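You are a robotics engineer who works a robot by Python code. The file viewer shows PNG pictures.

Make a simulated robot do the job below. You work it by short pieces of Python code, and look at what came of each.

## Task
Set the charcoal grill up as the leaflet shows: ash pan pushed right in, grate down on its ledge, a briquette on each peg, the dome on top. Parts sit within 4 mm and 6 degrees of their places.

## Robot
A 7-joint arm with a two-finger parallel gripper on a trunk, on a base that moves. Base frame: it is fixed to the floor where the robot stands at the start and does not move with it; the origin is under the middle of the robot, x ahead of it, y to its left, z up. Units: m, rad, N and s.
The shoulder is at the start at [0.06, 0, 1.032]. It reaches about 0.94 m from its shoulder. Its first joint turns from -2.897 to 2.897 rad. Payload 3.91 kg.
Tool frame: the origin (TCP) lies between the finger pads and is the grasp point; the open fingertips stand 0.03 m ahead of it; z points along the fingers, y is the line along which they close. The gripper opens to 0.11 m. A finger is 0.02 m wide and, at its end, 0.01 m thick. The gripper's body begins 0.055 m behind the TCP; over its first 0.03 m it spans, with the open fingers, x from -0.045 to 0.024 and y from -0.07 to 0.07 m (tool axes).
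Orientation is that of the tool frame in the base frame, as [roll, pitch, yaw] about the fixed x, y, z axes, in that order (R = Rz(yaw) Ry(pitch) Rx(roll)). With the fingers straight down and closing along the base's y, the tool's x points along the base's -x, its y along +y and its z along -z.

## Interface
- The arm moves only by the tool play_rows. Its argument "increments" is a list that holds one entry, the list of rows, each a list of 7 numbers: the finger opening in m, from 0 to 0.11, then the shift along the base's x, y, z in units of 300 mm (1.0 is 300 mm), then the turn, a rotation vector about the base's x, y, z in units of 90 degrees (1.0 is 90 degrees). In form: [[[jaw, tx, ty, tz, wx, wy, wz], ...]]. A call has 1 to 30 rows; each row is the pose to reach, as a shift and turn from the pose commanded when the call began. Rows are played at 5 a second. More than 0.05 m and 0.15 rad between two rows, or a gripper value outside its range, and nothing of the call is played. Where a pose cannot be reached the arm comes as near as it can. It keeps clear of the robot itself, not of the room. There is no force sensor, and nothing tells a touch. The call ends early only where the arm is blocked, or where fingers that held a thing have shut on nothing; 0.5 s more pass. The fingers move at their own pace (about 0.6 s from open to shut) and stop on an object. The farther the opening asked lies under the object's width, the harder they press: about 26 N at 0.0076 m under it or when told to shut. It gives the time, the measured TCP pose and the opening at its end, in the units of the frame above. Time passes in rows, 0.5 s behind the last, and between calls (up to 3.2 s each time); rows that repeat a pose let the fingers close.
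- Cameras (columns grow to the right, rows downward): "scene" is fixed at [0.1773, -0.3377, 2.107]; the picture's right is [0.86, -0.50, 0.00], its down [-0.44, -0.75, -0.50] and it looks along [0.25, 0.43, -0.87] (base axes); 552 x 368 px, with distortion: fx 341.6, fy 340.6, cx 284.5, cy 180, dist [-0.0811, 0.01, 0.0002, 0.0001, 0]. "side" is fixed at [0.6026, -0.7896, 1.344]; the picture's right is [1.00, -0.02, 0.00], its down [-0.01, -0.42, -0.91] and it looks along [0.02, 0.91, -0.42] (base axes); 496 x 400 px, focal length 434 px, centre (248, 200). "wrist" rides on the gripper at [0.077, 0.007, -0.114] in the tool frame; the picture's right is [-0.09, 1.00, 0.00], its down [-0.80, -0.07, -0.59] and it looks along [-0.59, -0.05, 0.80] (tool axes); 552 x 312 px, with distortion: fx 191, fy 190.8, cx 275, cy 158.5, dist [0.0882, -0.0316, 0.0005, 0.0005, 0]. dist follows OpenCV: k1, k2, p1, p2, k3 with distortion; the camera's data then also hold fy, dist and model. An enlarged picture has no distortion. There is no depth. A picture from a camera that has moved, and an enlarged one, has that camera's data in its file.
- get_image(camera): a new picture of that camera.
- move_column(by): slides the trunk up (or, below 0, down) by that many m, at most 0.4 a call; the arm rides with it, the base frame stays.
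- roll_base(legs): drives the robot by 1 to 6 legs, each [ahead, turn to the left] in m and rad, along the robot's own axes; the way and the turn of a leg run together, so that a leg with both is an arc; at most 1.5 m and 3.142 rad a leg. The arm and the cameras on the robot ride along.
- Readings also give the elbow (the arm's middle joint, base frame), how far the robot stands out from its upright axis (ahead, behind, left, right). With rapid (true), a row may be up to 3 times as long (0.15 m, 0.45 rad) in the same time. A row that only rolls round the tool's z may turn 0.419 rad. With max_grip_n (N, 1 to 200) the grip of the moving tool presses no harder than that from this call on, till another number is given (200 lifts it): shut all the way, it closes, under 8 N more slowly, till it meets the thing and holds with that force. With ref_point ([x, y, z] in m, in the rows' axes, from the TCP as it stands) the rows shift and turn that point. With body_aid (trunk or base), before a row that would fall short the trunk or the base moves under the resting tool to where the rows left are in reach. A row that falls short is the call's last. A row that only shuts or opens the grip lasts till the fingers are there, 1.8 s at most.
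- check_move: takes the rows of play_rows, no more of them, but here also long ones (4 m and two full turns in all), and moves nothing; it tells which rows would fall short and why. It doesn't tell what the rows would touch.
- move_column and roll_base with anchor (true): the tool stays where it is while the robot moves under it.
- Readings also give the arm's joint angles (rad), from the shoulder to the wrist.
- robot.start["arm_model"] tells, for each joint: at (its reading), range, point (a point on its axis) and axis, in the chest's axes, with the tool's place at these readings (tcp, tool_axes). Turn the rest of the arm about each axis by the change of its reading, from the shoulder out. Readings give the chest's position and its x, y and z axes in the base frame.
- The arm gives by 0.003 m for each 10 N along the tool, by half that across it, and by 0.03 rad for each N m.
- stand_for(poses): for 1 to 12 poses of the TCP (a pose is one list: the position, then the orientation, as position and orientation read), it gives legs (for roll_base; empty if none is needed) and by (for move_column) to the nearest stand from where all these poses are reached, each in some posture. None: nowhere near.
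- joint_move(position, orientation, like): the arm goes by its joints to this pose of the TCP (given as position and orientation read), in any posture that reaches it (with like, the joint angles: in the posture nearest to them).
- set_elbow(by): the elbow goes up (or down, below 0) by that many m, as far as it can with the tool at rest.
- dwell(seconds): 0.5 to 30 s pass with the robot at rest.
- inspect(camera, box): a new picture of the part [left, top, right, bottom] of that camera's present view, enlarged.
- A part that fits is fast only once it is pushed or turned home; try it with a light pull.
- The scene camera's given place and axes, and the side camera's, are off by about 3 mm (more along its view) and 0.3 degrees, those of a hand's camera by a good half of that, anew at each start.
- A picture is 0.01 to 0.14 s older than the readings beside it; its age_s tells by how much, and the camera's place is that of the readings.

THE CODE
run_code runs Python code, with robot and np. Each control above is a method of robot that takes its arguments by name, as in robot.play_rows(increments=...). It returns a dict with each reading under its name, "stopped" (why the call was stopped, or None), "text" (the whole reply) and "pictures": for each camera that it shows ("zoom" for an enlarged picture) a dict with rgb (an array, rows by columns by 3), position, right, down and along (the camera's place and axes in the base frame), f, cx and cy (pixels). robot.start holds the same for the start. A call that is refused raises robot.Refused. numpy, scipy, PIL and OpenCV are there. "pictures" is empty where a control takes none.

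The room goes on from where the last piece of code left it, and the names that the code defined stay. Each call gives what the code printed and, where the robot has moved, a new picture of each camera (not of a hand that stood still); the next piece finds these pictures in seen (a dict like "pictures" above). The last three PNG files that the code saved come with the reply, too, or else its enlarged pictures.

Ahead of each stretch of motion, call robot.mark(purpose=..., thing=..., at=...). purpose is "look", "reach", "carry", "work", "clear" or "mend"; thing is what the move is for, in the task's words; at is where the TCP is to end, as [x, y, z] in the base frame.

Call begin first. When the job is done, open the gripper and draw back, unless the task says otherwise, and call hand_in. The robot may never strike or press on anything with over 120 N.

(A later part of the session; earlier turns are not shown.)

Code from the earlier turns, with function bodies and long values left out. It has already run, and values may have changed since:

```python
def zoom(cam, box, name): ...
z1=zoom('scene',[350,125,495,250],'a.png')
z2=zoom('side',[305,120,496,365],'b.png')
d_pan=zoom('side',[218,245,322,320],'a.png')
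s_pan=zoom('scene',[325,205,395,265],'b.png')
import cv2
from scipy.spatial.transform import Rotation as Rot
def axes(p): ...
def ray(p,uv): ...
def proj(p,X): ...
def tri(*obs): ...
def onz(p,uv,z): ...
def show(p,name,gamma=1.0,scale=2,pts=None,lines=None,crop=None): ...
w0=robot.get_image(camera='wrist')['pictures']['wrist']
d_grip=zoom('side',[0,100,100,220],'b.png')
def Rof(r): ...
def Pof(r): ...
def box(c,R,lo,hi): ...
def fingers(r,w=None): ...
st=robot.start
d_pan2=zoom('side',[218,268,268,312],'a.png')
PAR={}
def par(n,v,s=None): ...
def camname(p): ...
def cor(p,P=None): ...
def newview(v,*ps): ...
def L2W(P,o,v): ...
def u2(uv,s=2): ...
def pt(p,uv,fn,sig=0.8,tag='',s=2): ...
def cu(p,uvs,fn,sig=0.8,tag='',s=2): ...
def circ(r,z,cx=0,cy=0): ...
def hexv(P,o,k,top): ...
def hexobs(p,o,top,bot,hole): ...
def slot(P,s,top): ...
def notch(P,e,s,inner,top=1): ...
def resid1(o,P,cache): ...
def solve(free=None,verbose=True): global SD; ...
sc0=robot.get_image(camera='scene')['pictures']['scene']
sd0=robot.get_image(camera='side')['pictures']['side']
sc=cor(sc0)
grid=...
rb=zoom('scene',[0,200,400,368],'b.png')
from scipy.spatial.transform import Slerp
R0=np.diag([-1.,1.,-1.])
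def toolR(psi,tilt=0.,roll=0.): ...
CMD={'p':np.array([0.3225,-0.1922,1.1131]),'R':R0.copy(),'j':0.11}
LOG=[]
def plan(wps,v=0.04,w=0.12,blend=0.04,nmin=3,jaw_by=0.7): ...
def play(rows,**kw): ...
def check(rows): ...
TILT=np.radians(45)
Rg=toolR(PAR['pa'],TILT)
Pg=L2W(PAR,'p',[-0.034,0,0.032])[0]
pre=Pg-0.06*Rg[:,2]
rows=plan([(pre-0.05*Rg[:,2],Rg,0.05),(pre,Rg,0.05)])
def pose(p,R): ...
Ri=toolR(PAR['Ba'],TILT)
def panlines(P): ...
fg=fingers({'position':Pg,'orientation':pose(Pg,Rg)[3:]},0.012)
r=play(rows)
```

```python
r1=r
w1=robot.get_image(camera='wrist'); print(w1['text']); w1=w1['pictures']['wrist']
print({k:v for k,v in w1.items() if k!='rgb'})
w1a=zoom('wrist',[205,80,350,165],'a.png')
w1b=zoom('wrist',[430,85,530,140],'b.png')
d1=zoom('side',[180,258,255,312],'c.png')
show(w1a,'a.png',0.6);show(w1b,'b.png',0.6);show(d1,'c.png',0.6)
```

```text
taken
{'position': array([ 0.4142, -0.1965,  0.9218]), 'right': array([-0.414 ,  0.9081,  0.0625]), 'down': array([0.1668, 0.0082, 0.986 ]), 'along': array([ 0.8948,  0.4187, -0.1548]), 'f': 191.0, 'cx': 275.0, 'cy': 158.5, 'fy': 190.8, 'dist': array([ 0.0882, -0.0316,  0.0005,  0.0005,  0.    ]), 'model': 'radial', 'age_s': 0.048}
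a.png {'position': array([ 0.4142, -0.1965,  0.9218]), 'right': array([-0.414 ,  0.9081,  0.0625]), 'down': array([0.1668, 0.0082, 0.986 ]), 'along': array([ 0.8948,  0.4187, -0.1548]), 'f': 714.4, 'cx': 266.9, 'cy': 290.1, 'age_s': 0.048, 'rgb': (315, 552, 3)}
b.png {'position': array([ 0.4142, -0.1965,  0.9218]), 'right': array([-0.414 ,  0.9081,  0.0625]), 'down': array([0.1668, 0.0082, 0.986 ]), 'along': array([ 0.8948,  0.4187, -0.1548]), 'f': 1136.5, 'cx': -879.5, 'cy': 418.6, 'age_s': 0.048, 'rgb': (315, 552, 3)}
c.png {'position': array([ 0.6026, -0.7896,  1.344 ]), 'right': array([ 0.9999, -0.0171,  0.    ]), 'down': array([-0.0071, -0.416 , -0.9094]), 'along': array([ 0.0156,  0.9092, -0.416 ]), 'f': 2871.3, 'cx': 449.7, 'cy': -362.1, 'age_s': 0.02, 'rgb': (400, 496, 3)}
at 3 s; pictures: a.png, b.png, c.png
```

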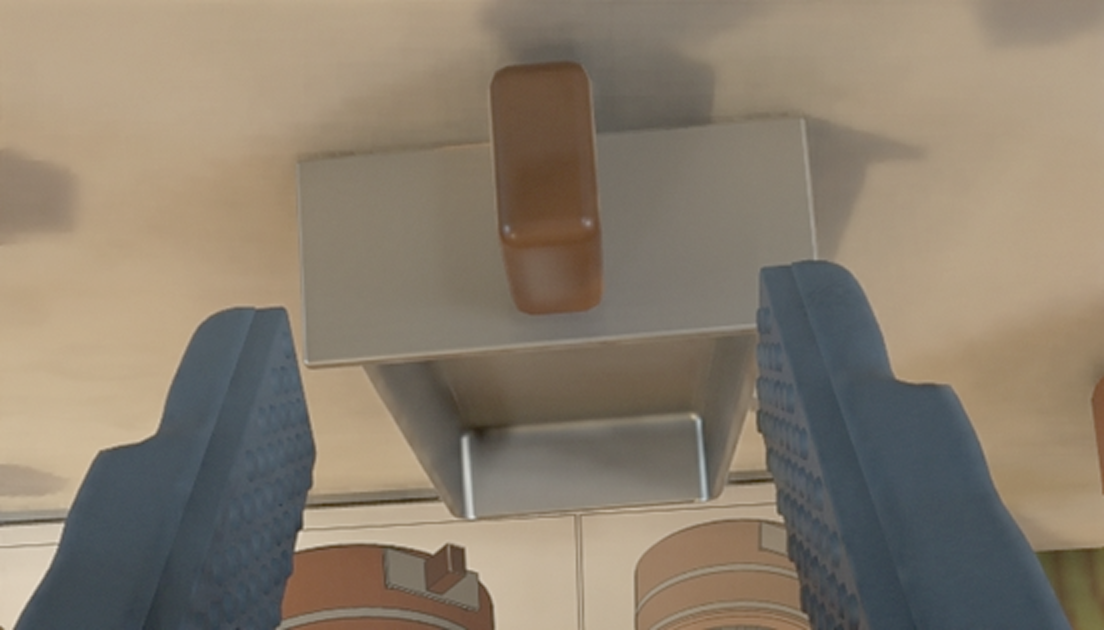

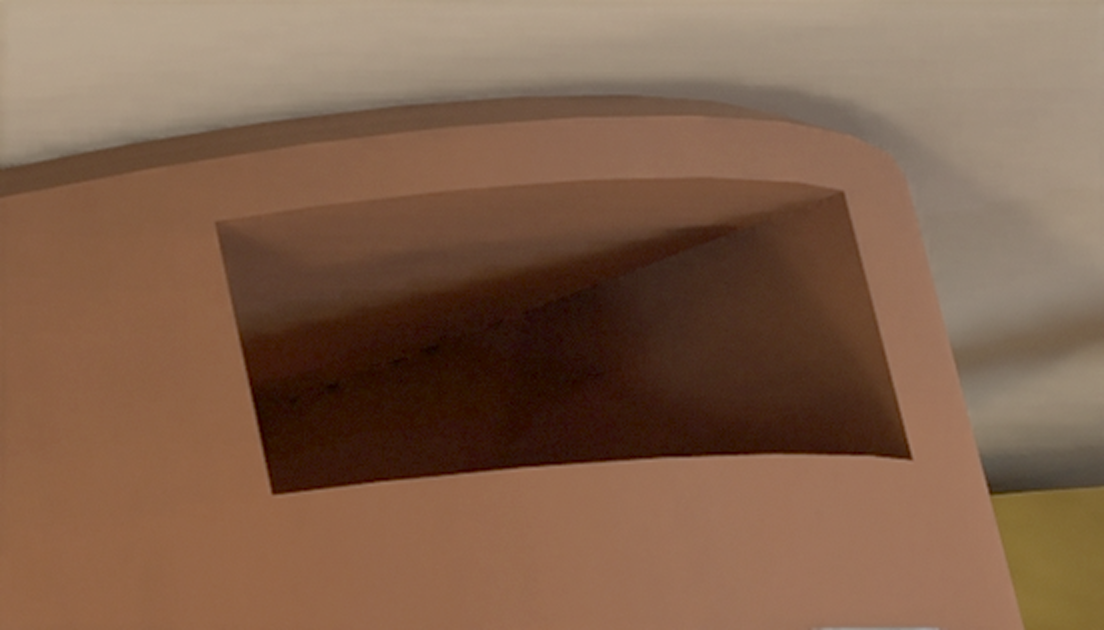

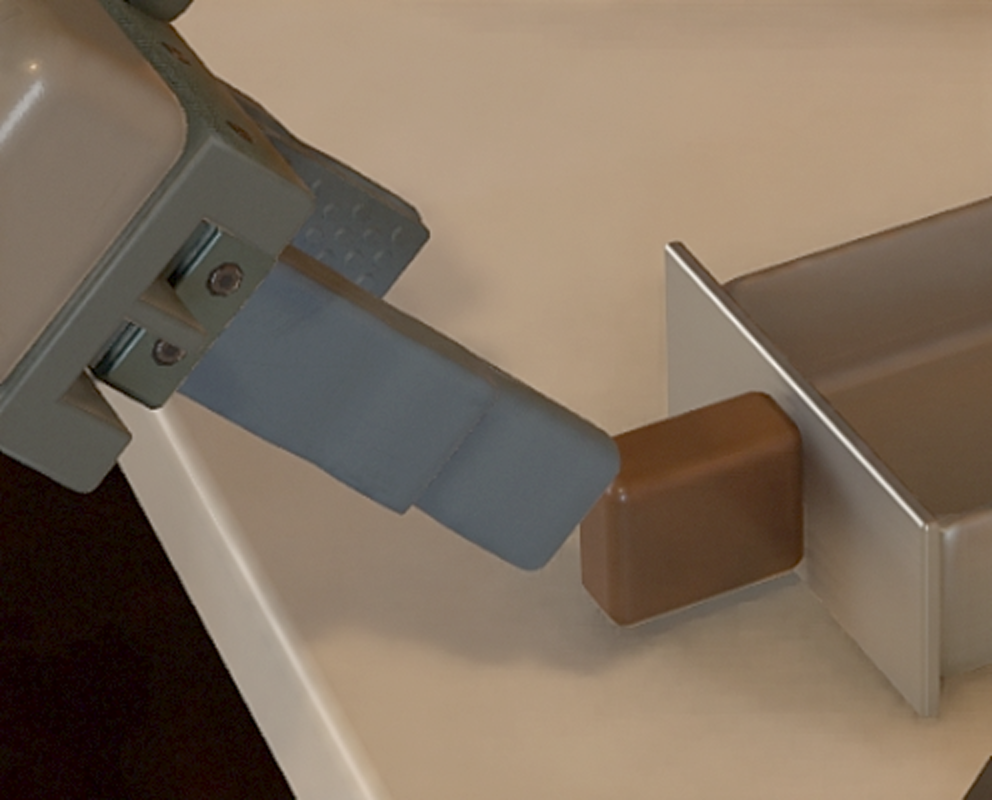

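```python
w1c=zoom('wrist',[100,80,220,175],'a.png')
s1=zoom('scene',[322,240,366,275],'b.png')
show(w1c,'a.png',0.5);show(s1,'b.png',0.6)
show(cor(d1),'c.png',0.6,lines=fingers(r1))
for w_,r_ in ((w0,st),(w1,r1)):
    print(Rof(r_).T@(w_['position']-Pof(r_)), (axes(w_)@Rof(r_)).ravel())
```

```text
a.png {'position': array([ 0.4142, -0.1965,  0.9218]), 'right': array([-0.414 ,  0.9081,  0.0625]), 'down': array([0.1668, 0.0082, 0.986 ]), 'along': array([ 0.8948,  0.4187, -0.1548]), 'f': 642.5, 'cx': 647.5, 'cy': 259.3, 'age_s': 0.048, 'rgb': (315, 552, 3)}
b.png {'position': array([ 0.1773, -0.3377,  2.107 ]), 'right': array([ 0.864 , -0.5035,  0.    ]), 'down': array([-0.4364, -0.7488, -0.4989]), 'along': array([ 0.2512,  0.431 , -0.8666]), 'f': 3538.3, 'cx': -345.8, 'cy': -625.6, 'age_s': 0.046, 'rgb': (372, 552, 3)}
[ 0.0753  0.006  -0.1146] [-0.0891  0.996  -0.0007 -0.7999 -0.0719 -0.5958 -0.5935 -0.0525  0.8031]
[ 0.0767  0.0063 -0.1152] [-0.0871  0.9962  0.0001 -0.8027 -0.0701 -0.5924 -0.5901 -0.0516  0.8056]
at 3 s; pictures: a.png, b.png, c.png
```

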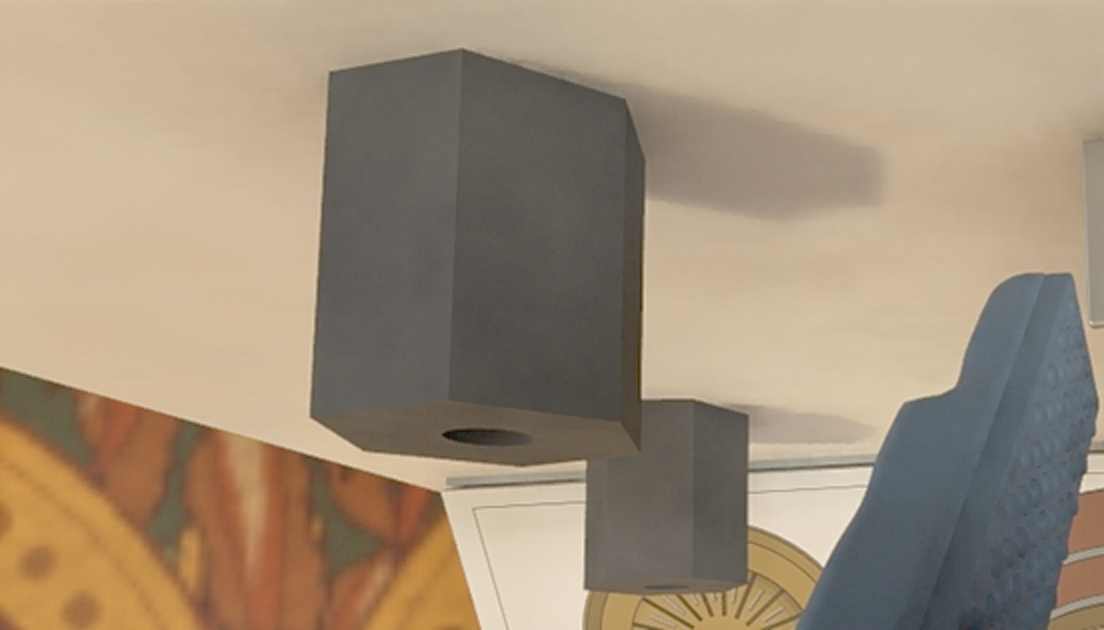

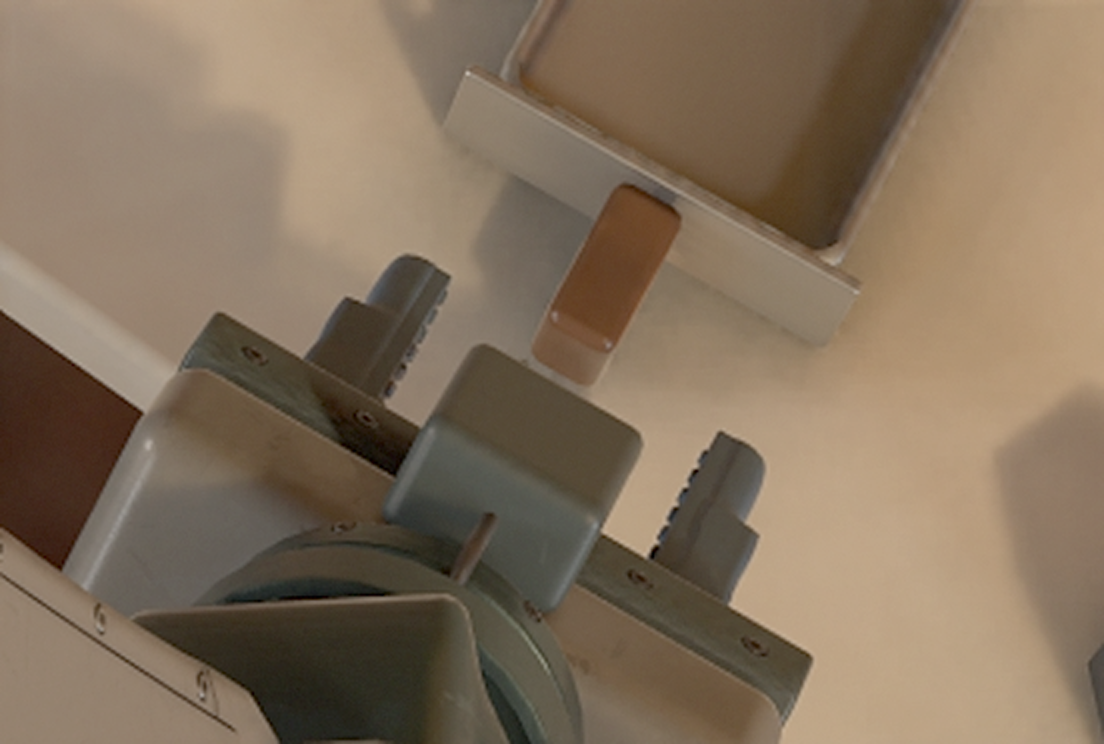

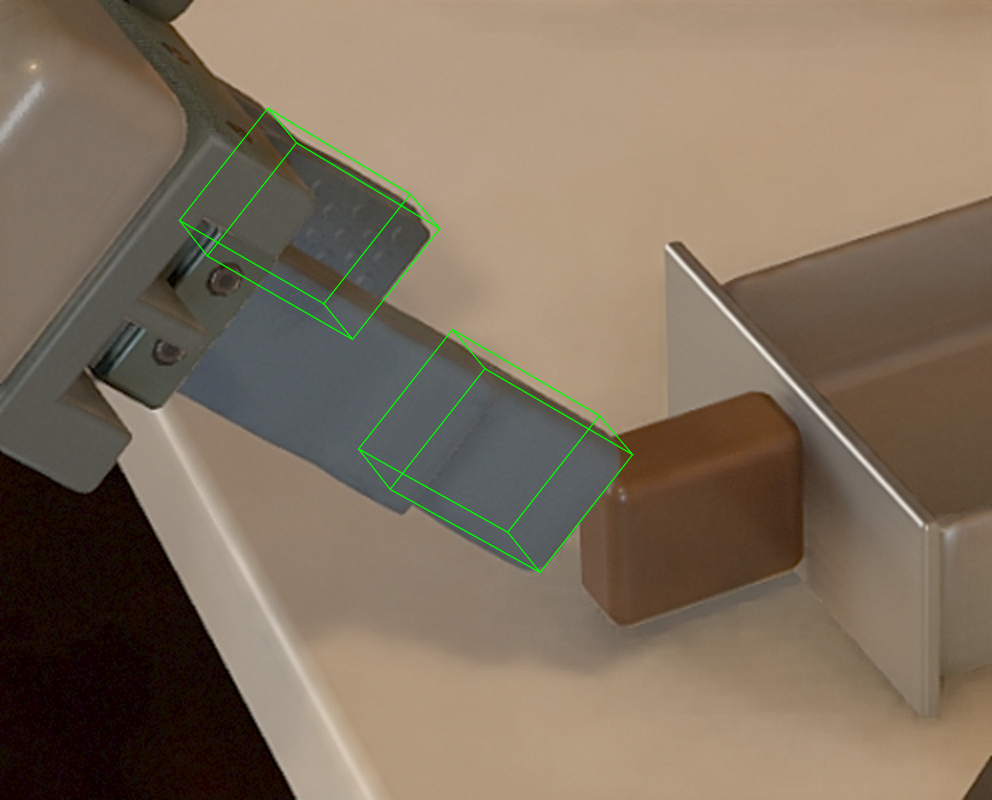

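```python
CA=axes(w0)@R0; U,_,Vt=np.linalg.svd(CA); CA=U@Vt; CT=np.array([0.0769,0.0066,-0.1143])
def toolpose(w):
    A=axes(w); U,_,Vt=np.linalg.svd(A); R=(U@Vt).T@CA
    return np.array(w['position'])-R@CT,R
for w_,c in ((w0,{'p':np.array([0.3225,-0.1922,1.1131]),'R':R0}),(w1,CMD)):
    p_,R_=toolpose(w_); print(p_,(p_-c['p'])*1000,Rot.from_matrix(R_@c['R'].T).as_rotvec())
newview('v1',w1,w1a,w1b,w1c)
for uv,s,top in (((298,160),-1,0),((805,117),1,0),((305,365),-1,1)):
    pt(w1a,uv,lambda P,s=s,top=top:L2W(P,'p',[-P['ppt']*0.7,s*P['ppw'],P['pph']*top]),1,'p')
cu(w1a,[(480,518),(700,501)],lambda P:L2W(P,'p',[[P['pL'],P['pw'],P['ph']],[P['pL'],-P['pw'],P['ph']]]),0.8,'p')
cu(w1a,[(364,370),(450,512)],lambda P:L2W(P,'p',[[0,-P['pw'],P['ph']],[P['pL'],-P['pw'],P['ph']]]),1,'p')
cu(w1a,[(751,405),(722,490)],lambda P:L2W(P,'p',[[0,P['pw'],P['ph']],[P['pL'],P['pw'],P['ph']]]),1,'p')
for uv,s,top in (((216,222),-1,0),((272,494),-1,1),((844,191),1,0),((913,460),1,1)):
    pt(w1b,uv,lambda P,s=s,top=top:slot(P,s,top),tag='B')
hexobs(w1c,'b1',{4:(310,416),3:(450,399),2:(621,421),1:(640,453),0:(523,466),5:(367,451)},{4:(330,72),3:(462,48),2:(626,98),1:(645,158)},(488,437))
hexobs(w1c,'b2',{3:(693,579),2:(748,583)},{3:(694,399),2:(748,415)},(667,587))
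par('fx',0.0095,0.001);par('fy',0.0005,0.001);par('fz',0.03,0.0004)
def T2W(P,w,v):
    p_,R_=w['tp'] if 'tp' in w else w.setdefault('tp',toolpose(w)); vw=w['view']
    dR=cv2.Rodrigues(np.array([P[f'{vw}_r{i}'] for i in range(3)]))[0]; c=np.array(w['position'])
    return (np.atleast_2d(v)@R_.T+p_-c)@dR.T+c+np.array([P[f'{vw}_t{i}'] for i in range(3)])
def tip(P,w,sx,sy,jaw): return T2W(P,w,np.array([sx*P['fx'],sy*(jaw/2+P['fy']),P['fz']]))
for p,uv,sx,sy in ((w1a,(285,307),1,-1),(w1a,(760,268),1,1),(s1,(451,277),-1,1),(s1,(720,431),-1,-1),(d1,(431,234),-1,1)):
    pt(p,uv,lambda P,sx=sx,sy=sy:tip(P,w1,sx,sy,0.05),1.5,'f')
for p,uv,sx,sy in ((d_grip,(402,535),1,1),(d_grip,(486,535),-1,1)):
    pt(p,uv,lambda P,sx=sx,sy=sy:tip(P,w0,sx,sy,0.11),1.5,'f')
solve()
AM=st['arm_model']; AT=np.array(AM['at']); RNG=np.array(AM['range'])
def fk(q):
    R=np.eye(3);t=np.zeros(3);pts=[]
    for i in range(7):
        a=np.array(AM['axis'][i]);a=a/np.linalg.norm(a);c=np.array(AM['point'][i]); pts.append(R@c+t)
        Ri_=cv2.Rodrigues(a*(q[i]-AT[i]))[0]; t=R@(c-Ri_@c)+t; R=R@Ri_
    return R@np.array(AM['tcp'])+t,R@np.array(AM['tool_axes']).T,pts
print(fk(np.array(r1['joint angles']))[0]+[0,0,1.032])
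def ikstep(q,p,R,chest):
    for _ in range(4):
        def e(q):
            a,b,_=fk(q); return np.r_[p-chest-a,0.3*Rot.from_matrix(R@b.T).as_rotvec()]
        e0=e(q);J=np.stack([(e0-e(q+1e-5*np.eye(7)[i]))/1e-5 for i in range(7)],1)
        q=q+J.T@np.linalg.solve(J@J.T+1e-6*np.eye(6),e0)
    return q
def simpath(q,seq):
    for (p0,Ra,c0),(p1,Rb,c1) in zip(seq[:-1],seq[1:]):
        sl=Slerp([0,1],Rot.from_matrix([Ra,Rb]))
        for t in np.linspace(0,1,25): q=ikstep(q,p0+(p1-p0)*t,sl(t).as_matrix(),np.array(c0)+(np.array(c1)-c0)*t)
        print(p1,np.round(q,2),'elbow',fk(q)[2][3]+c1)
    return q
for back,dz in ((0.15,0),(0.22,0),(0.28,0),(0.22,-0.15)):
    c0=np.array([0,0,1.032]);c1=c0+[-back,0,dz];up=Pg+[0,0,0.03]
    print(back,dz);simpath(np.array(r1['joint angles']),[(pre,Rg,c0),(Pg,Rg,c0),(up,Rg,c0),(up-[back,0,0],Rg,c1),(L2W(PAR,'B',[-0.31,0,0.046])[0],Ri,c1),(L2W(PAR,'B',[-0.139,0,0.046])[0],Ri,c1)])
```

```text
[ 0.3225 -0.1924  1.1131] [-0.  -0.2  0. ] [0. 0. 0.]
[ 0.5364 -0.1387  0.8944] [ 2.3342 -0.9145 -0.0599] [-0.0029  0.006  -0.0013]
cost 33.70287846546336 379
scene_t0=0.0001±2.1; scene_r0=-0.0013±1.7; scene_t1=0.0003±2.3; scene_r1=-0.0013±1.6; scene_t2=-0.0018±2.7; scene_r2=-0.0004±1.7; side_t0=-0.0006±1.4; side_r0=-0.0014±0.8; side_t1=-0.0011±0.8; side_r1=0.0026±1.6; side_t2=-0.0017±1.7; side_r2=0.0014±0.9; wrist_t0=0.0008±0.3; wrist_r0=0.0013±1.2; wrist_t1=0.0007±0.4; wrist_r1=0.0005±1.5; wrist_t2=-0.0012±0.5; wrist_r2=-0.0001±1.2; zt=0.8199±0.7; b1x=0.6383±0.7; b1y=-0.2261±0.6; b1a=0.0922±3.0; b2x=0.8316±1.0; b2y=-0.2057±0.8; b2a=-0.3108±3.5; bR=0.0224±0.1; bH=0.0519±0.1; px=0.6017±0.6; py=-0.1005±0.6; pa=0.4911±2.5; ppw=0.0396±0.2; pph=0.0335±0.2; pL=0.1539±0.7; pw=0.0346±0.2; ph=0.0274±0.3; Bx=0.6107±0.8; By=0.1732±1.1; Ba=0.4017±3.2; BR=0.1050±0.5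; BH=0.1294±0.7; sw=0.0358±0.1; sz0=0.0118±0.4; sz1=0.0425±0.3; Brc=0.0802±0.6; Bro=0.1006±0.8; gx=0.4348±0.9; gy=0.3785±1.5; ga=1.3427±2.4; gR=0.0760±0.3; gt=0.0070±0.4; nw=0.0080±0.1; nd=0.0643±0.3; gp=0.0430±0.3; gph=0.0412±0.4; ghh=0.0606±0.4; ghl=0.0151±0.4; ghw=0.0056±0.3; dx=0.6625±1.4; dy=0.4935±2.5; dH=0.0997±1.3; ppt=0.0022±0.4; fx=0.0097±0.3; fy=0.0013±0.2; fz=0.0301±0.4
[ 0.5367 -0.1375  0.8947]
0.15 0
[ 0.5714 -0.1177  0.8521] [ 0.52  0.66  0.08  2.11  1.78  0.58 -2.63] elbow [ 0.2902 -0.128   1.3085]
[ 0.5714 -0.1177  0.8821] [ 0.52  0.59  0.08  2.11  1.68  0.57 -2.51] elbow [ 0.272  -0.1181  1.3268]
[ 0.4214 -0.1177  0.8821] [ 0.52  0.59  0.08  2.11  1.68  0.57 -2.51] elbow [ 0.122  -0.1181  1.3268]
[0.3253 0.052  0.8659] [ 0.07  0.47  0.06  2.56  2.69  0.67 -3.11] elbow [ 0.1145 -0.013   1.3543]
[0.4827 0.1188 0.8659] [-0.03  0.66  0.13  2.05  2.75  0.34 -3.02] elbow [0.171  0.0127 1.3104]
0.22 0
[ 0.5714 -0.1177  0.8521] [ 0.52  0.66  0.08  2.11  1.78  0.58 -2.63] elbow [ 0.2902 -0.128   1.3085]
[ 0.5714 -0.1177  0.8821] [ 0.52  0.59  0.08  2.11  1.68  0.57 -2.51] elbow [ 0.272  -0.1181  1.3268]
[ 0.3514 -0.1177  0.8821] [ 0.52  0.59  0.08  2.11  1.68  0.57 -2.51] elbow [ 0.052  -0.1181  1.3268]
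[0.3253 0.052  0.8659] [ 0.06  0.54  0.05  2.35  2.59  0.54 -2.98] elbow [ 0.066  -0.0117  1.3396]
[0.4827 0.1188 0.8659] [ 0.02  0.77  0.19  1.8   2.56  0.2  -2.86] elbow [0.1304 0.0015 1.2799]
0.28 0
[ 0.5714 -0.1177  0.8521] [ 0.52  0.66  0.08  2.11  1.78  0.58 -2.63] elbow [ 0.2902 -0.128   1.3085]
[ 0.5714 -0.1177  0.8821] [ 0.52  0.59  0.08  2.11  1.68  0.57 -2.51] elbow [ 0.272  -0.1181  1.3268]
[ 0.2914 -0.1177  0.8821] [ 0.52  0.59  0.08  2.11  1.68  0.57 -2.51] elbow [-0.008  -0.1181  1.3268]
[0.3253 0.052  0.8659] [ 0.06  0.61  0.06  2.16  2.48  0.44 -2.86] elbow [ 0.0278 -0.0135  1.3222]
[0.4827 0.1188 0.8659] [ 0.12  0.9   0.33  1.56  2.33  0.03 -2.73] elbow [ 0.0981 -0.0246  1.2418]
0.22 -0.15
[ 0.5714 -0.1177  0.8521] [ 0.52  0.66  0.08  2.11  1.78  0.58 -2.63] elbow [ 0.2902 -0.128   1.3085]
[ 0.5714 -0.1177  0.8821] [ 0.52  0.59  0.08  2.11  1.68  0.57 -2.51] elbow [ 0.272  -0.1181  1.3268]
[ 0.3514 -0.1177  0.8821] [ 0.46  0.29  0.    2.03  1.17  0.67 -1.85] elbow [-0.0314 -0.0629  1.2361]
[0.3253 0.052  0.8659] [ 0.22  0.16  0.22  2.28  1.67  0.26 -2.  ] elbow [-0.0648 -0.0127  1.2516]
[0.4827 0.1188 0.8659] [-0.16  0.5  -0.06  1.74  1.03  0.26 -1.21] elbow [0.0524 0.0329 1.1977]
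at 3 s; pictures: none, as the robot has not moved
```

```python
for back,dz in ((0.18,-0.25),(0.18,-0.33),(0.24,-0.27),(0.2,-0.3),(0.15,0.13)):
    c0=np.array([0,0,1.032]);c1=c0+[-back,0,dz];up=Pg+[0,0,0.03]
    print(back,dz);simpath(np.array(r1['joint angles']),[(pre,Rg,c0),(up-[back,0,0],Rg,c1),(L2W(PAR,'B',[-0.305,0,0.046])[0],Ri,c1),(L2W(PAR,'B',[-0.139,0,0.046])[0],Ri,c1)])
# how the robot's own solver would fare with the base 0.18 back (same path, shifted forward)
for back,dz in ((0.15,0),(0.2,0),(0.2,-0.28)):
    sh=np.array([back,0,-dz])
    rr=plan([(Pg+[0,0,0.03-dz],Rg,0.05),(L2W(PAR,'B',[-0.305,0,0.046])[0]+sh,Ri,0.05),(L2W(PAR,'B',[-0.139,0,0.046])[0]+sh,Ri,0.05)],blend=0.001); check(rr)
```

```text
0.18 -0.25
[ 0.3914 -0.1177  0.8821] [ 0.42  0.16 -0.03  1.88  0.92  0.81 -1.51] elbow [-0.032  -0.0409  1.1514]
[0.3299 0.0539 0.8659] [ 0.21 -0.1   0.19  2.23  0.88  0.41 -1.13] elbow [-0.1203  0.0072  1.1638]
[0.4827 0.1188 0.8659] [-0.01  0.29  0.15  1.75  0.42  0.37 -0.6 ] elbow [0.0248 0.0065 1.1353]
0.18 -0.33
[ 0.3914 -0.1177  0.8821] [ 0.41  0.11 -0.04  1.71  0.78  0.96 -1.29] elbow [-0.0494 -0.0328  1.0759]
[0.3299 0.0539 0.8659] [ 0.25 -0.18  0.21  2.06  0.62  0.61 -0.83] elbow [-0.1476  0.0149  1.0826]
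[0.4827 0.1188 0.8659] [ 0.1   0.24  0.29  1.59  0.21  0.56 -0.39] elbow [ 0.0071 -0.0026  1.0621]
0.24 -0.27
[ 0.3314 -0.1177  0.8821] [ 0.42  0.14 -0.04  1.84  0.88  0.85 -1.45] elbow [-0.0977 -0.0382  1.133 ]
[0.3299 0.0539 0.8659] [ 0.15  0.03  0.15  2.03  0.71  0.44 -0.96] elbow [-0.1306 -0.002   1.1407]
[0.4827 0.1188 0.8659] [-0.08  0.42  0.05  1.49  0.38  0.5  -0.56] elbow [0.01   0.0168 1.0928]
0.2 -0.3
[ 0.3714 -0.1177  0.8821] [ 0.41  0.12 -0.04  1.78  0.83  0.9  -1.37] elbow [-0.0646 -0.0349  1.1048]
[0.3299 0.0539 0.8659] [ 0.21 -0.1   0.19  2.07  0.67  0.52 -0.9 ] elbow [-0.1399  0.0072  1.1138]
[0.4827 0.1188 0.8659] [ 0.03  0.31  0.2   1.59  0.27  0.51 -0.45] elbow [0.0099 0.0029 1.0832]
0.15 0.13
[ 0.4214 -0.1177  0.8821] [ 0.5   0.92  0.05  2.04  2.02  0.65 -2.93] elbow [ 0.1961 -0.1527  1.3637]
[0.3299 0.0539 0.8659] [ 0.09  0.93  0.08  2.44  2.82  0.97 -3.33] elbow [ 0.2353 -0.0275  1.36  ]
[0.4827 0.1188 0.8659] [-0.02  0.98  0.15  1.96  2.9   0.56 -3.24] elbow [0.2458 0.0107 1.3435]
13 every row is in reach
12 every row is in reach
18 every row is in reach
at 3 s; pictures: scene, wrist, side
```

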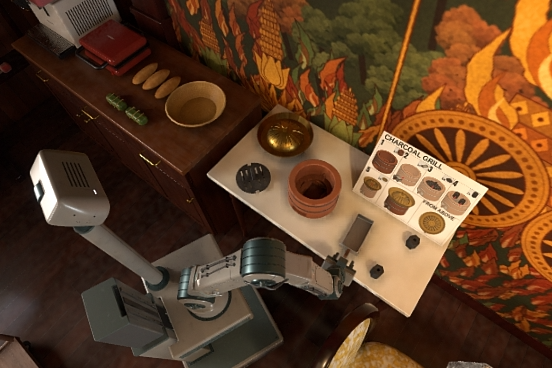

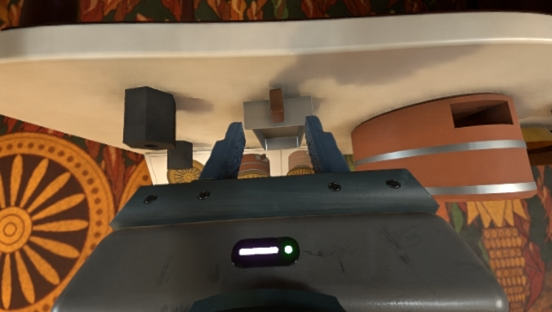

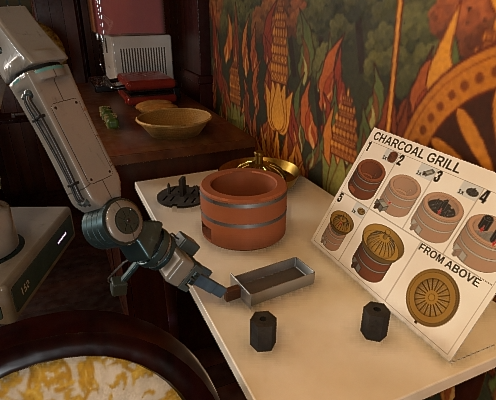

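```python
def wrist(): return robot.get_image(camera='wrist')['pictures']['wrist']
def sync():
    w=wrist(); p_,R_=toolpose(w)
    print('sync: at',p_,'off mm',(p_-CMD['p'])*1000,'rot',Rot.from_matrix(R_@CMD['R'].T).as_rotvec())
    CMD['p'],CMD['R']=p_,R_; return w
sync()
Rg=toolR(PAR['pa'],TILT); Pg=L2W(PAR,'p',[-0.0345,0,0.0325])[0]
rows=plan([(Pg,Rg,0.035)],v=0.02)
rows.append([0.0]+rows[-1][1:])
r=play(rows); w2=sync()
w2a=zoom('wrist',[200,95,340,180],'a.png'); d2=zoom('side',[205,245,320,320],'b.png')
show(cor(w2a),'a.png',0.6,lines=panlines(PAR));show(cor(d2),'b.png',0.6,lines=panlines(PAR))
```

```text
sync: at [ 0.5364 -0.1387  0.8944] off mm [ 2.3342 -0.9145 -0.0599] rot [-0.0029  0.006  -0.0013]
clock: 4.5
position: [0.5705, -0.1144, 0.8533]
orientation: [-3.137, 0.79, -2.648]
gripper_width: 0.0137
joint angles: [0.513, 0.66, 0.079, 2.117, 1.808, 0.588, -2.653]
elbow: [0.2897, -0.1266, 1.3082]
joints allow a turn about the tool's z of: [6.283, -0.349]
trunk travel left (down, up): [-0.477, 0.133]
robot x, y, heading: [-0.003, 0.0036, -0.002]
stands out: [0.603, 0.25, 0.258, 0.258]
chest position: [-0.0004, 0.0011, 1.0314]
chest axes: [[1.0, 0.0, 0.0], [0.0, 1.0, 0.0], [0.0, 0.0, 1.0]]
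stopped None | cmd [ 0.5713 -0.1167  0.8524] err mm [-0.7933  2.3297  0.8591] rot err [-0.0007 -0.0056 -0.0007]
sync: at [ 0.5689 -0.1152  0.8511] off mm [-2.4068  1.5534 -1.3256] rot [-0.0003 -0.0055  0.0016]
a.png {'position': array([ 0.4465, -0.1733,  0.8769]), 'right': array([-0.4164,  0.9072,  0.0601]), 'down': array([0.1553, 0.0059, 0.9879]), 'along': array([ 0.8958,  0.4207, -0.1434]), 'f': 711.0, 'cx': 294.0, 'cy': 234.3, 'age_s': 0.036, 'rgb': (315, 552, 3)}
b.png {'position': array([ 0.6026, -0.7896,  1.344 ]), 'right': array([ 0.9999, -0.0171,  0.    ]), 'down': array([-0.0071, -0.416 , -0.9094]), 'along': array([ 0.0156,  0.9092, -0.416 ]), 'f': 1872.6, 'cx': 185.5, 'cy': -155.8, 'age_s': 0.042, 'rgb': (400, 496, 3)}
at 5 s; pictures: scene, wrist, side, a.png, b.png
```

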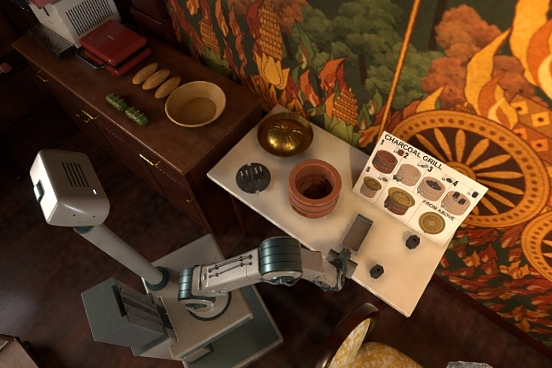

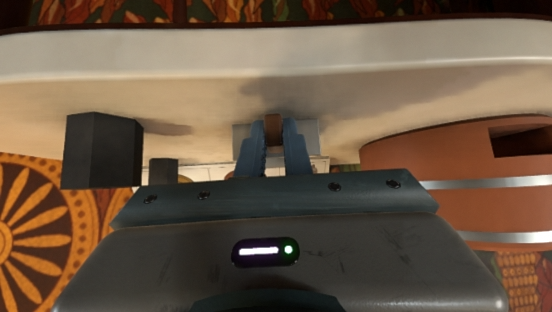

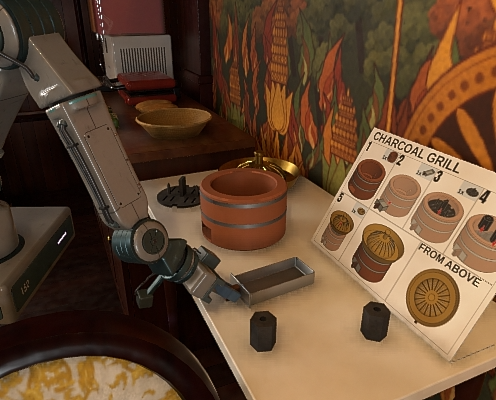

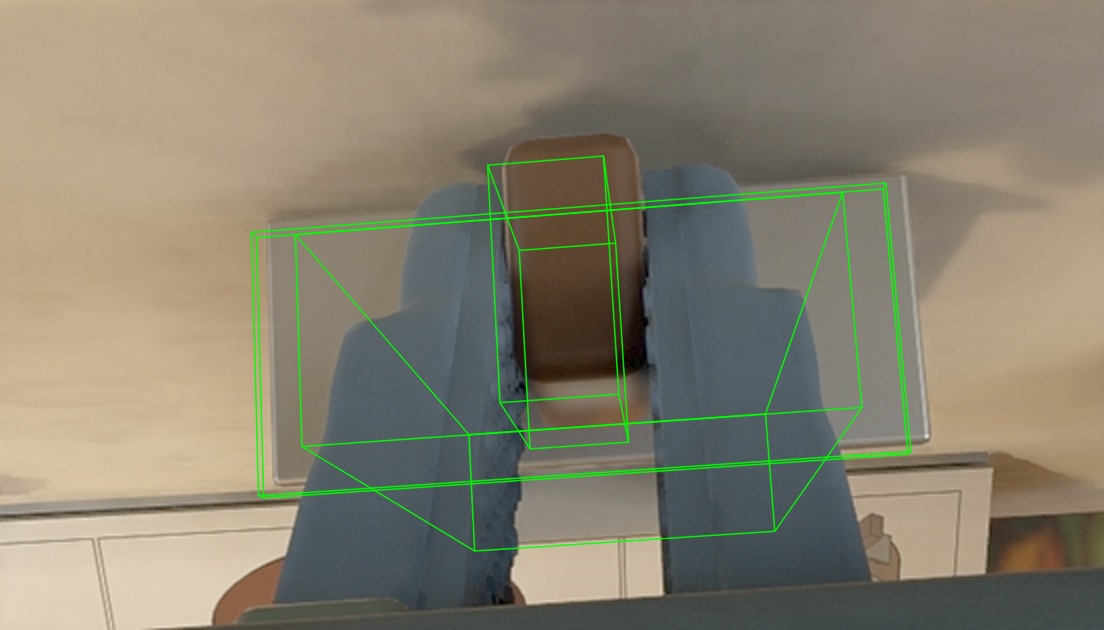

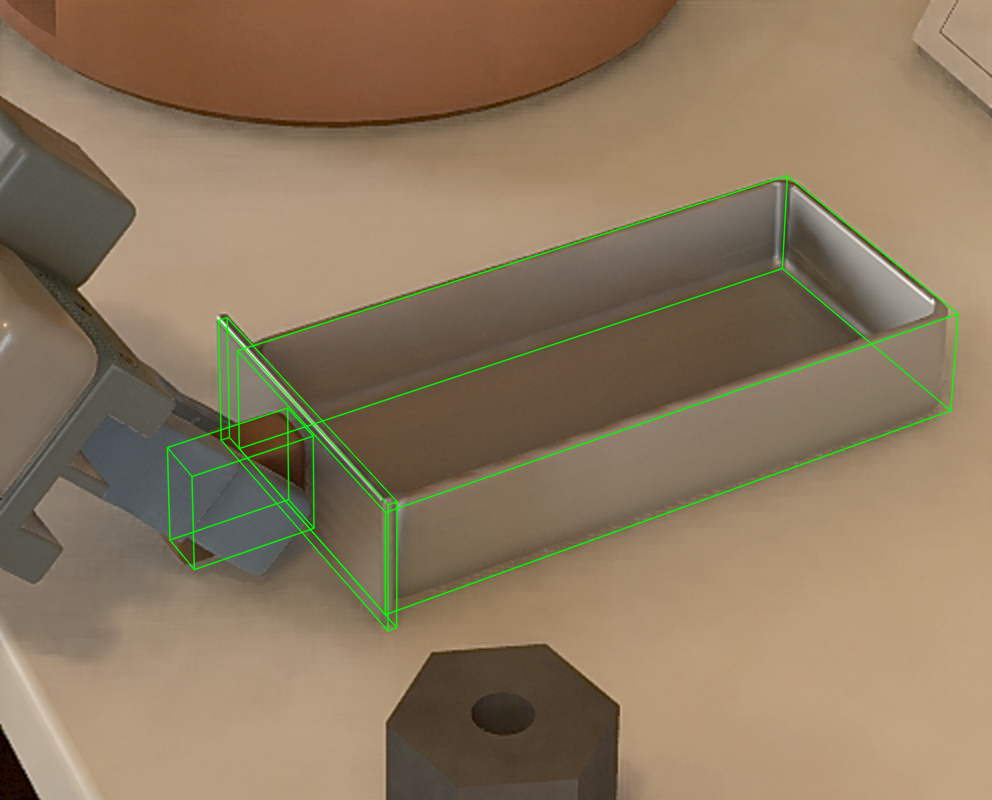

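```python
CMD['p']=Pg-np.array([2.3342,-0.9145,-0.0599])/1000; CMD['R']=Rot.from_rotvec([0.0029,-0.006,0.0013]).as_matrix()@Rg
def newview(v,*ps):
    for i in range(3): par(f'{v}_t{i}',0.,0.0009); par(f'{v}_r{i}',0.,0.003)
    for p in ps: p['view']=v
newview('v0');newview('v1')
robot.mark(purpose='carry',thing='ash pan',at=[float(x) for x in L2W(PAR,'B',[-0.14,0,0.045])[0]])
r=play(plan([(CMD['p']+[0,0,0.028],Rg,0.0)],v=0.02)); CMD['j']=0.0
d3=zoom('side',[205,235,320,320],'b.png')
P=dict(PAR);P['zt']+=0.028
show(cor(d3),'b.png',0.6,lines=panlines(P))
```

```text
clock: 5.7
position: [0.5688, -0.1146, 0.8805]
orientation: [-3.138, 0.787, -2.646]
gripper_width: 0.0137
joint angles: [0.515, 0.59, 0.079, 2.122, 1.709, 0.576, -2.534]
elbow: [0.2744, -0.1174, 1.3239]
joints allow a turn about the tool's z of: [5.585, -0.524]
trunk travel left (down, up): [-0.477, 0.133]
robot x, y, heading: [-0.003, 0.0036, -0.002]
stands out: [0.602, 0.25, 0.258, 0.258]
chest position: [-0.0003, 0.0011, 1.0314]
chest axes: [[1.0, 0.0, -0.0001], [0.0, 1.0, 0.0], [0.0001, 0.0, 1.0]]
stopped None | cmd [ 0.569  -0.1158  0.8805] err mm [-0.1591  1.2152 -0.0008] rot err [-0.0015 -0.0026  0.002 ]
b.png {'position': array([ 0.6026, -0.7896,  1.344 ]), 'right': array([ 0.9999, -0.0171,  0.    ]), 'down': array([-0.0071, -0.416 , -0.9094]), 'along': array([ 0.0156,  0.9092, -0.416 ]), 'f': 1872.6, 'cx': 185.5, 'cy': -134.3, 'age_s': 0.039, 'rgb': (400, 496, 3)}
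at 6 s; pictures: scene, wrist, side, b.png
```

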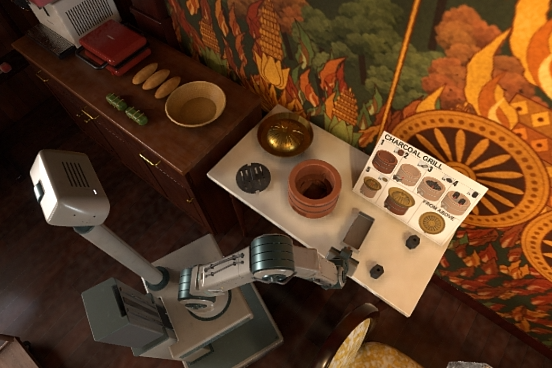

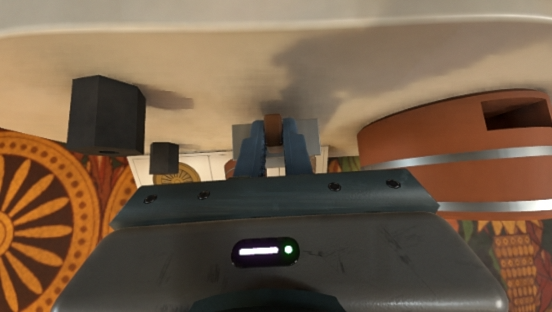

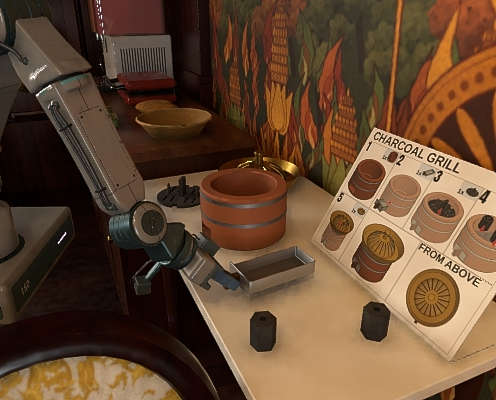

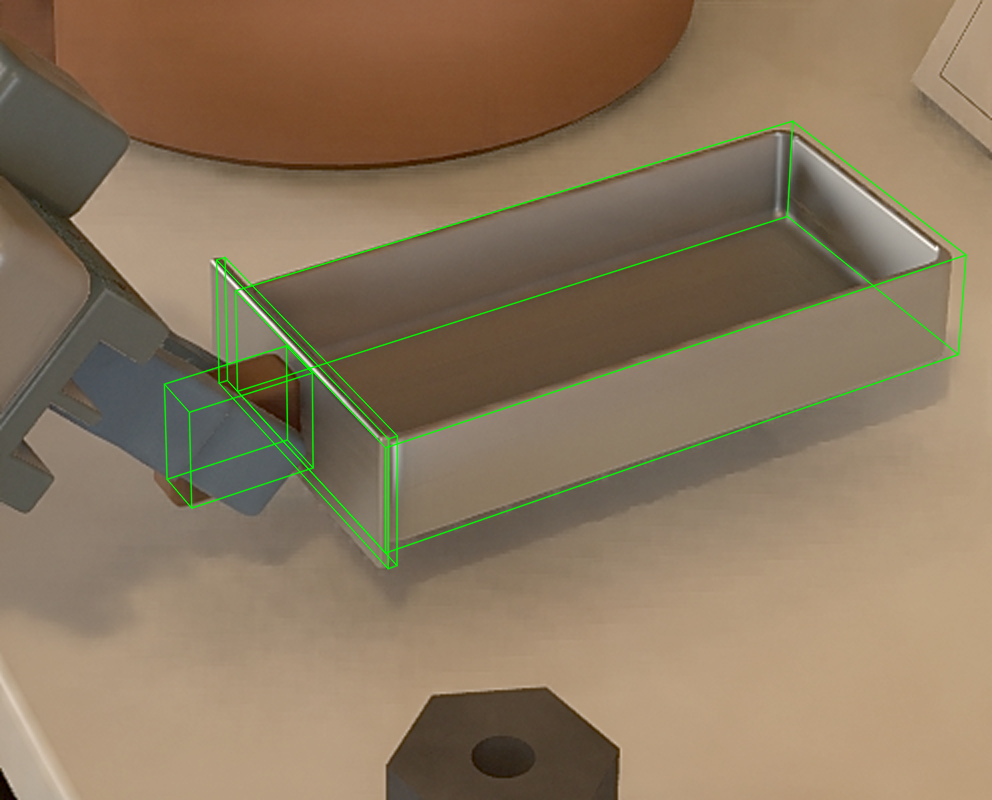

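```python
def chest(r):
    A=np.array(r['chest axes'],float).T; U,_,Vt=np.linalg.svd(A); return np.array(r['chest position'],float),U@Vt
def ride(ra,rb):
    (ca,Aa),(cb,Ab)=chest(ra),chest(rb); D=Ab@Aa.T
    CMD['p']=D@(CMD['p']-ca)+cb; CMD['R']=D@CMD['R']
    print(rb['text']); print('stopped',rb['stopped'],'| cmd',CMD['p'],'err mm',(Pof(rb)-CMD['p'])*1000,'rot err',Rot.from_matrix(Rof(rb)@CMD['R'].T).as_rotvec())
rb_=robot.roll_base(legs=[[-0.19,0.0]]); ride(r,rb_); r=rb_
Ri=toolR(PAR['Ba'],TILT)
Pin=L2W(PAR,'B',[-0.105-0.154-0.0355-0.012,0,0.0325+0.0135])[0]
rows=plan([(Pin,Ri,0.0)],v=0.03); check(rows); print(Pin)
```

```text
clock: 7.5
position: [0.3823, -0.1156, 0.8786]
orientation: [-3.138, 0.788, -2.644]
gripper_width: 0.0137
joint angles: [0.515, 0.592, 0.079, 2.122, 1.71, 0.576, -2.534]
elbow: [0.0877, -0.1182, 1.3279]
trunk travel left (down, up): [-0.477, 0.133]
robot x, y, heading: [-0.1845, 0.0005, -0.0]
stands out: [0.602, 0.25, 0.258, 0.258]
chest position: [-0.1867, -0.0008, 1.0315]
chest axes: [[1.0, 0.0015, 0.0001], [-0.0015, 1.0, 0.0], [-0.0001, 0.0, 1.0]]
stopped None | cmd [ 0.3828 -0.1169  0.8807] err mm [-0.464   1.2611 -2.1147] rot err [-0.001  -0.0033  0.0025]
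8 every row is in reach
[0.3286 0.0533 0.8659]
at 8 s; pictures: scene, wrist, side
```

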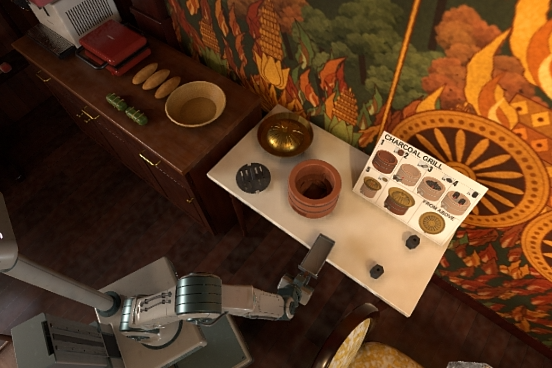

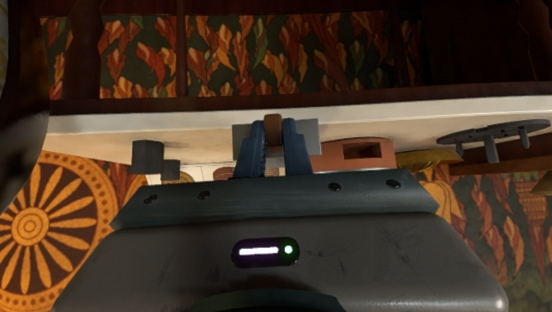

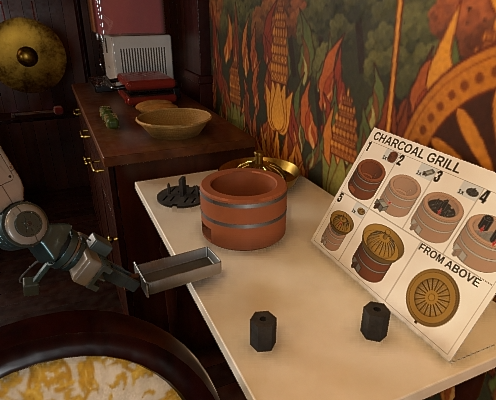

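```python
w3=wrist(); w3a=zoom('wrist',[325,130,400,172],'c.png'); w3b=zoom('wrist',[430,105,552,175],'c.png'); show(w3a,'c.png',0.45)
r=play(rows)
d4=zoom('side',[112,205,232,285],'a.png'); s4=zoom('scene',[255,190,330,258],'b.png')
def panW(x,y,z,da=0):
    P=dict(PAR); o=L2W(PAR,'B',[x,y,z])[0]; P['px'],P['py'],P['zt']=o; P['pa']=PAR['Ba']+da; return P
P=panW(-0.105-0.154-0.012,0,0.0135)
show(cor(d4),'a.png',0.6,lines=panlines(P)[:12]);show(cor(s4),'b.png',0.6,lines=panlines(P)[:12])
```

```text
c.png {'position': array([ 0.2595, -0.172 ,  0.9055]), 'right': array([-0.417 ,  0.907 ,  0.0579]), 'down': array([0.1582, 0.0096, 0.9873]), 'along': array([ 0.8951,  0.4209, -0.1476]), 'f': 1439.9, 'cx': -367.8, 'cy': 213.5, 'age_s': 0.019, 'rgb': (315, 552, 3)}
c.png {'position': array([ 0.2595, -0.172 ,  0.9055]), 'right': array([-0.417 ,  0.907 ,  0.0579]), 'down': array([0.1582, 0.0096, 0.9873]), 'along': array([ 0.8951,  0.4209, -0.1476]), 'f': 896.0, 'cx': -688.6, 'cy': 240.5, 'age_s': 0.019, 'rgb': (315, 552, 3)}
clock: 9.5
position: [0.3278, 0.0551, 0.8644]
orientation: [-3.132, 0.787, -2.732]
gripper_width: 0.0137
joint angles: [-0.19, 0.517, -0.216, 2.442, 2.548, 0.667, -2.873]
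elbow: [0.0892, 0.0331, 1.3451]
joints allow a turn about the tool's z of: [6.283, -1.571]
trunk travel left (down, up): [-0.477, 0.133]
robot x, y, heading: [-0.1846, 0.0005, -0.0]
stands out: [0.548, 0.25, 0.258, 0.258]
chest position: [-0.1866, -0.0007, 1.0315]
chest axes: [[1.0, 0.0014, -0.0001], [-0.0014, 1.0, -0.0002], [0.0001, 0.0002, 1.0]]
stopped None | cmd [0.3286 0.0533 0.8659] err mm [-0.7548  1.7676 -1.5409] rot err [-0.0056 -0.0041  0.0011]
a.png {'position': array([ 0.6026, -0.7896,  1.344 ]), 'right': array([ 0.9999, -0.0171,  0.    ]), 'down': array([-0.0071, -0.416 , -0.9094]), 'along': array([ 0.0156,  0.9092, -0.416 ]), 'f': 1794.6, 'cx': 562.1, 'cy': 14.0, 'age_s': 0.029, 'rgb': (400, 496, 3)}
b.png {'position': array([ 0.1773, -0.3377,  2.107 ]), 'right': array([ 0.864 , -0.5035,  0.    ]), 'down': array([-0.4364, -0.7488, -0.4989]), 'along': array([ 0.2512,  0.431 , -0.8666]), 'f': 1853.1, 'cx': 232.2, 'cy': -54.6, 'age_s': 0.021, 'rgb': (372, 552, 3)}
at 10 s; pictures: scene, wrist, side, c.png, a.png, b.png
```

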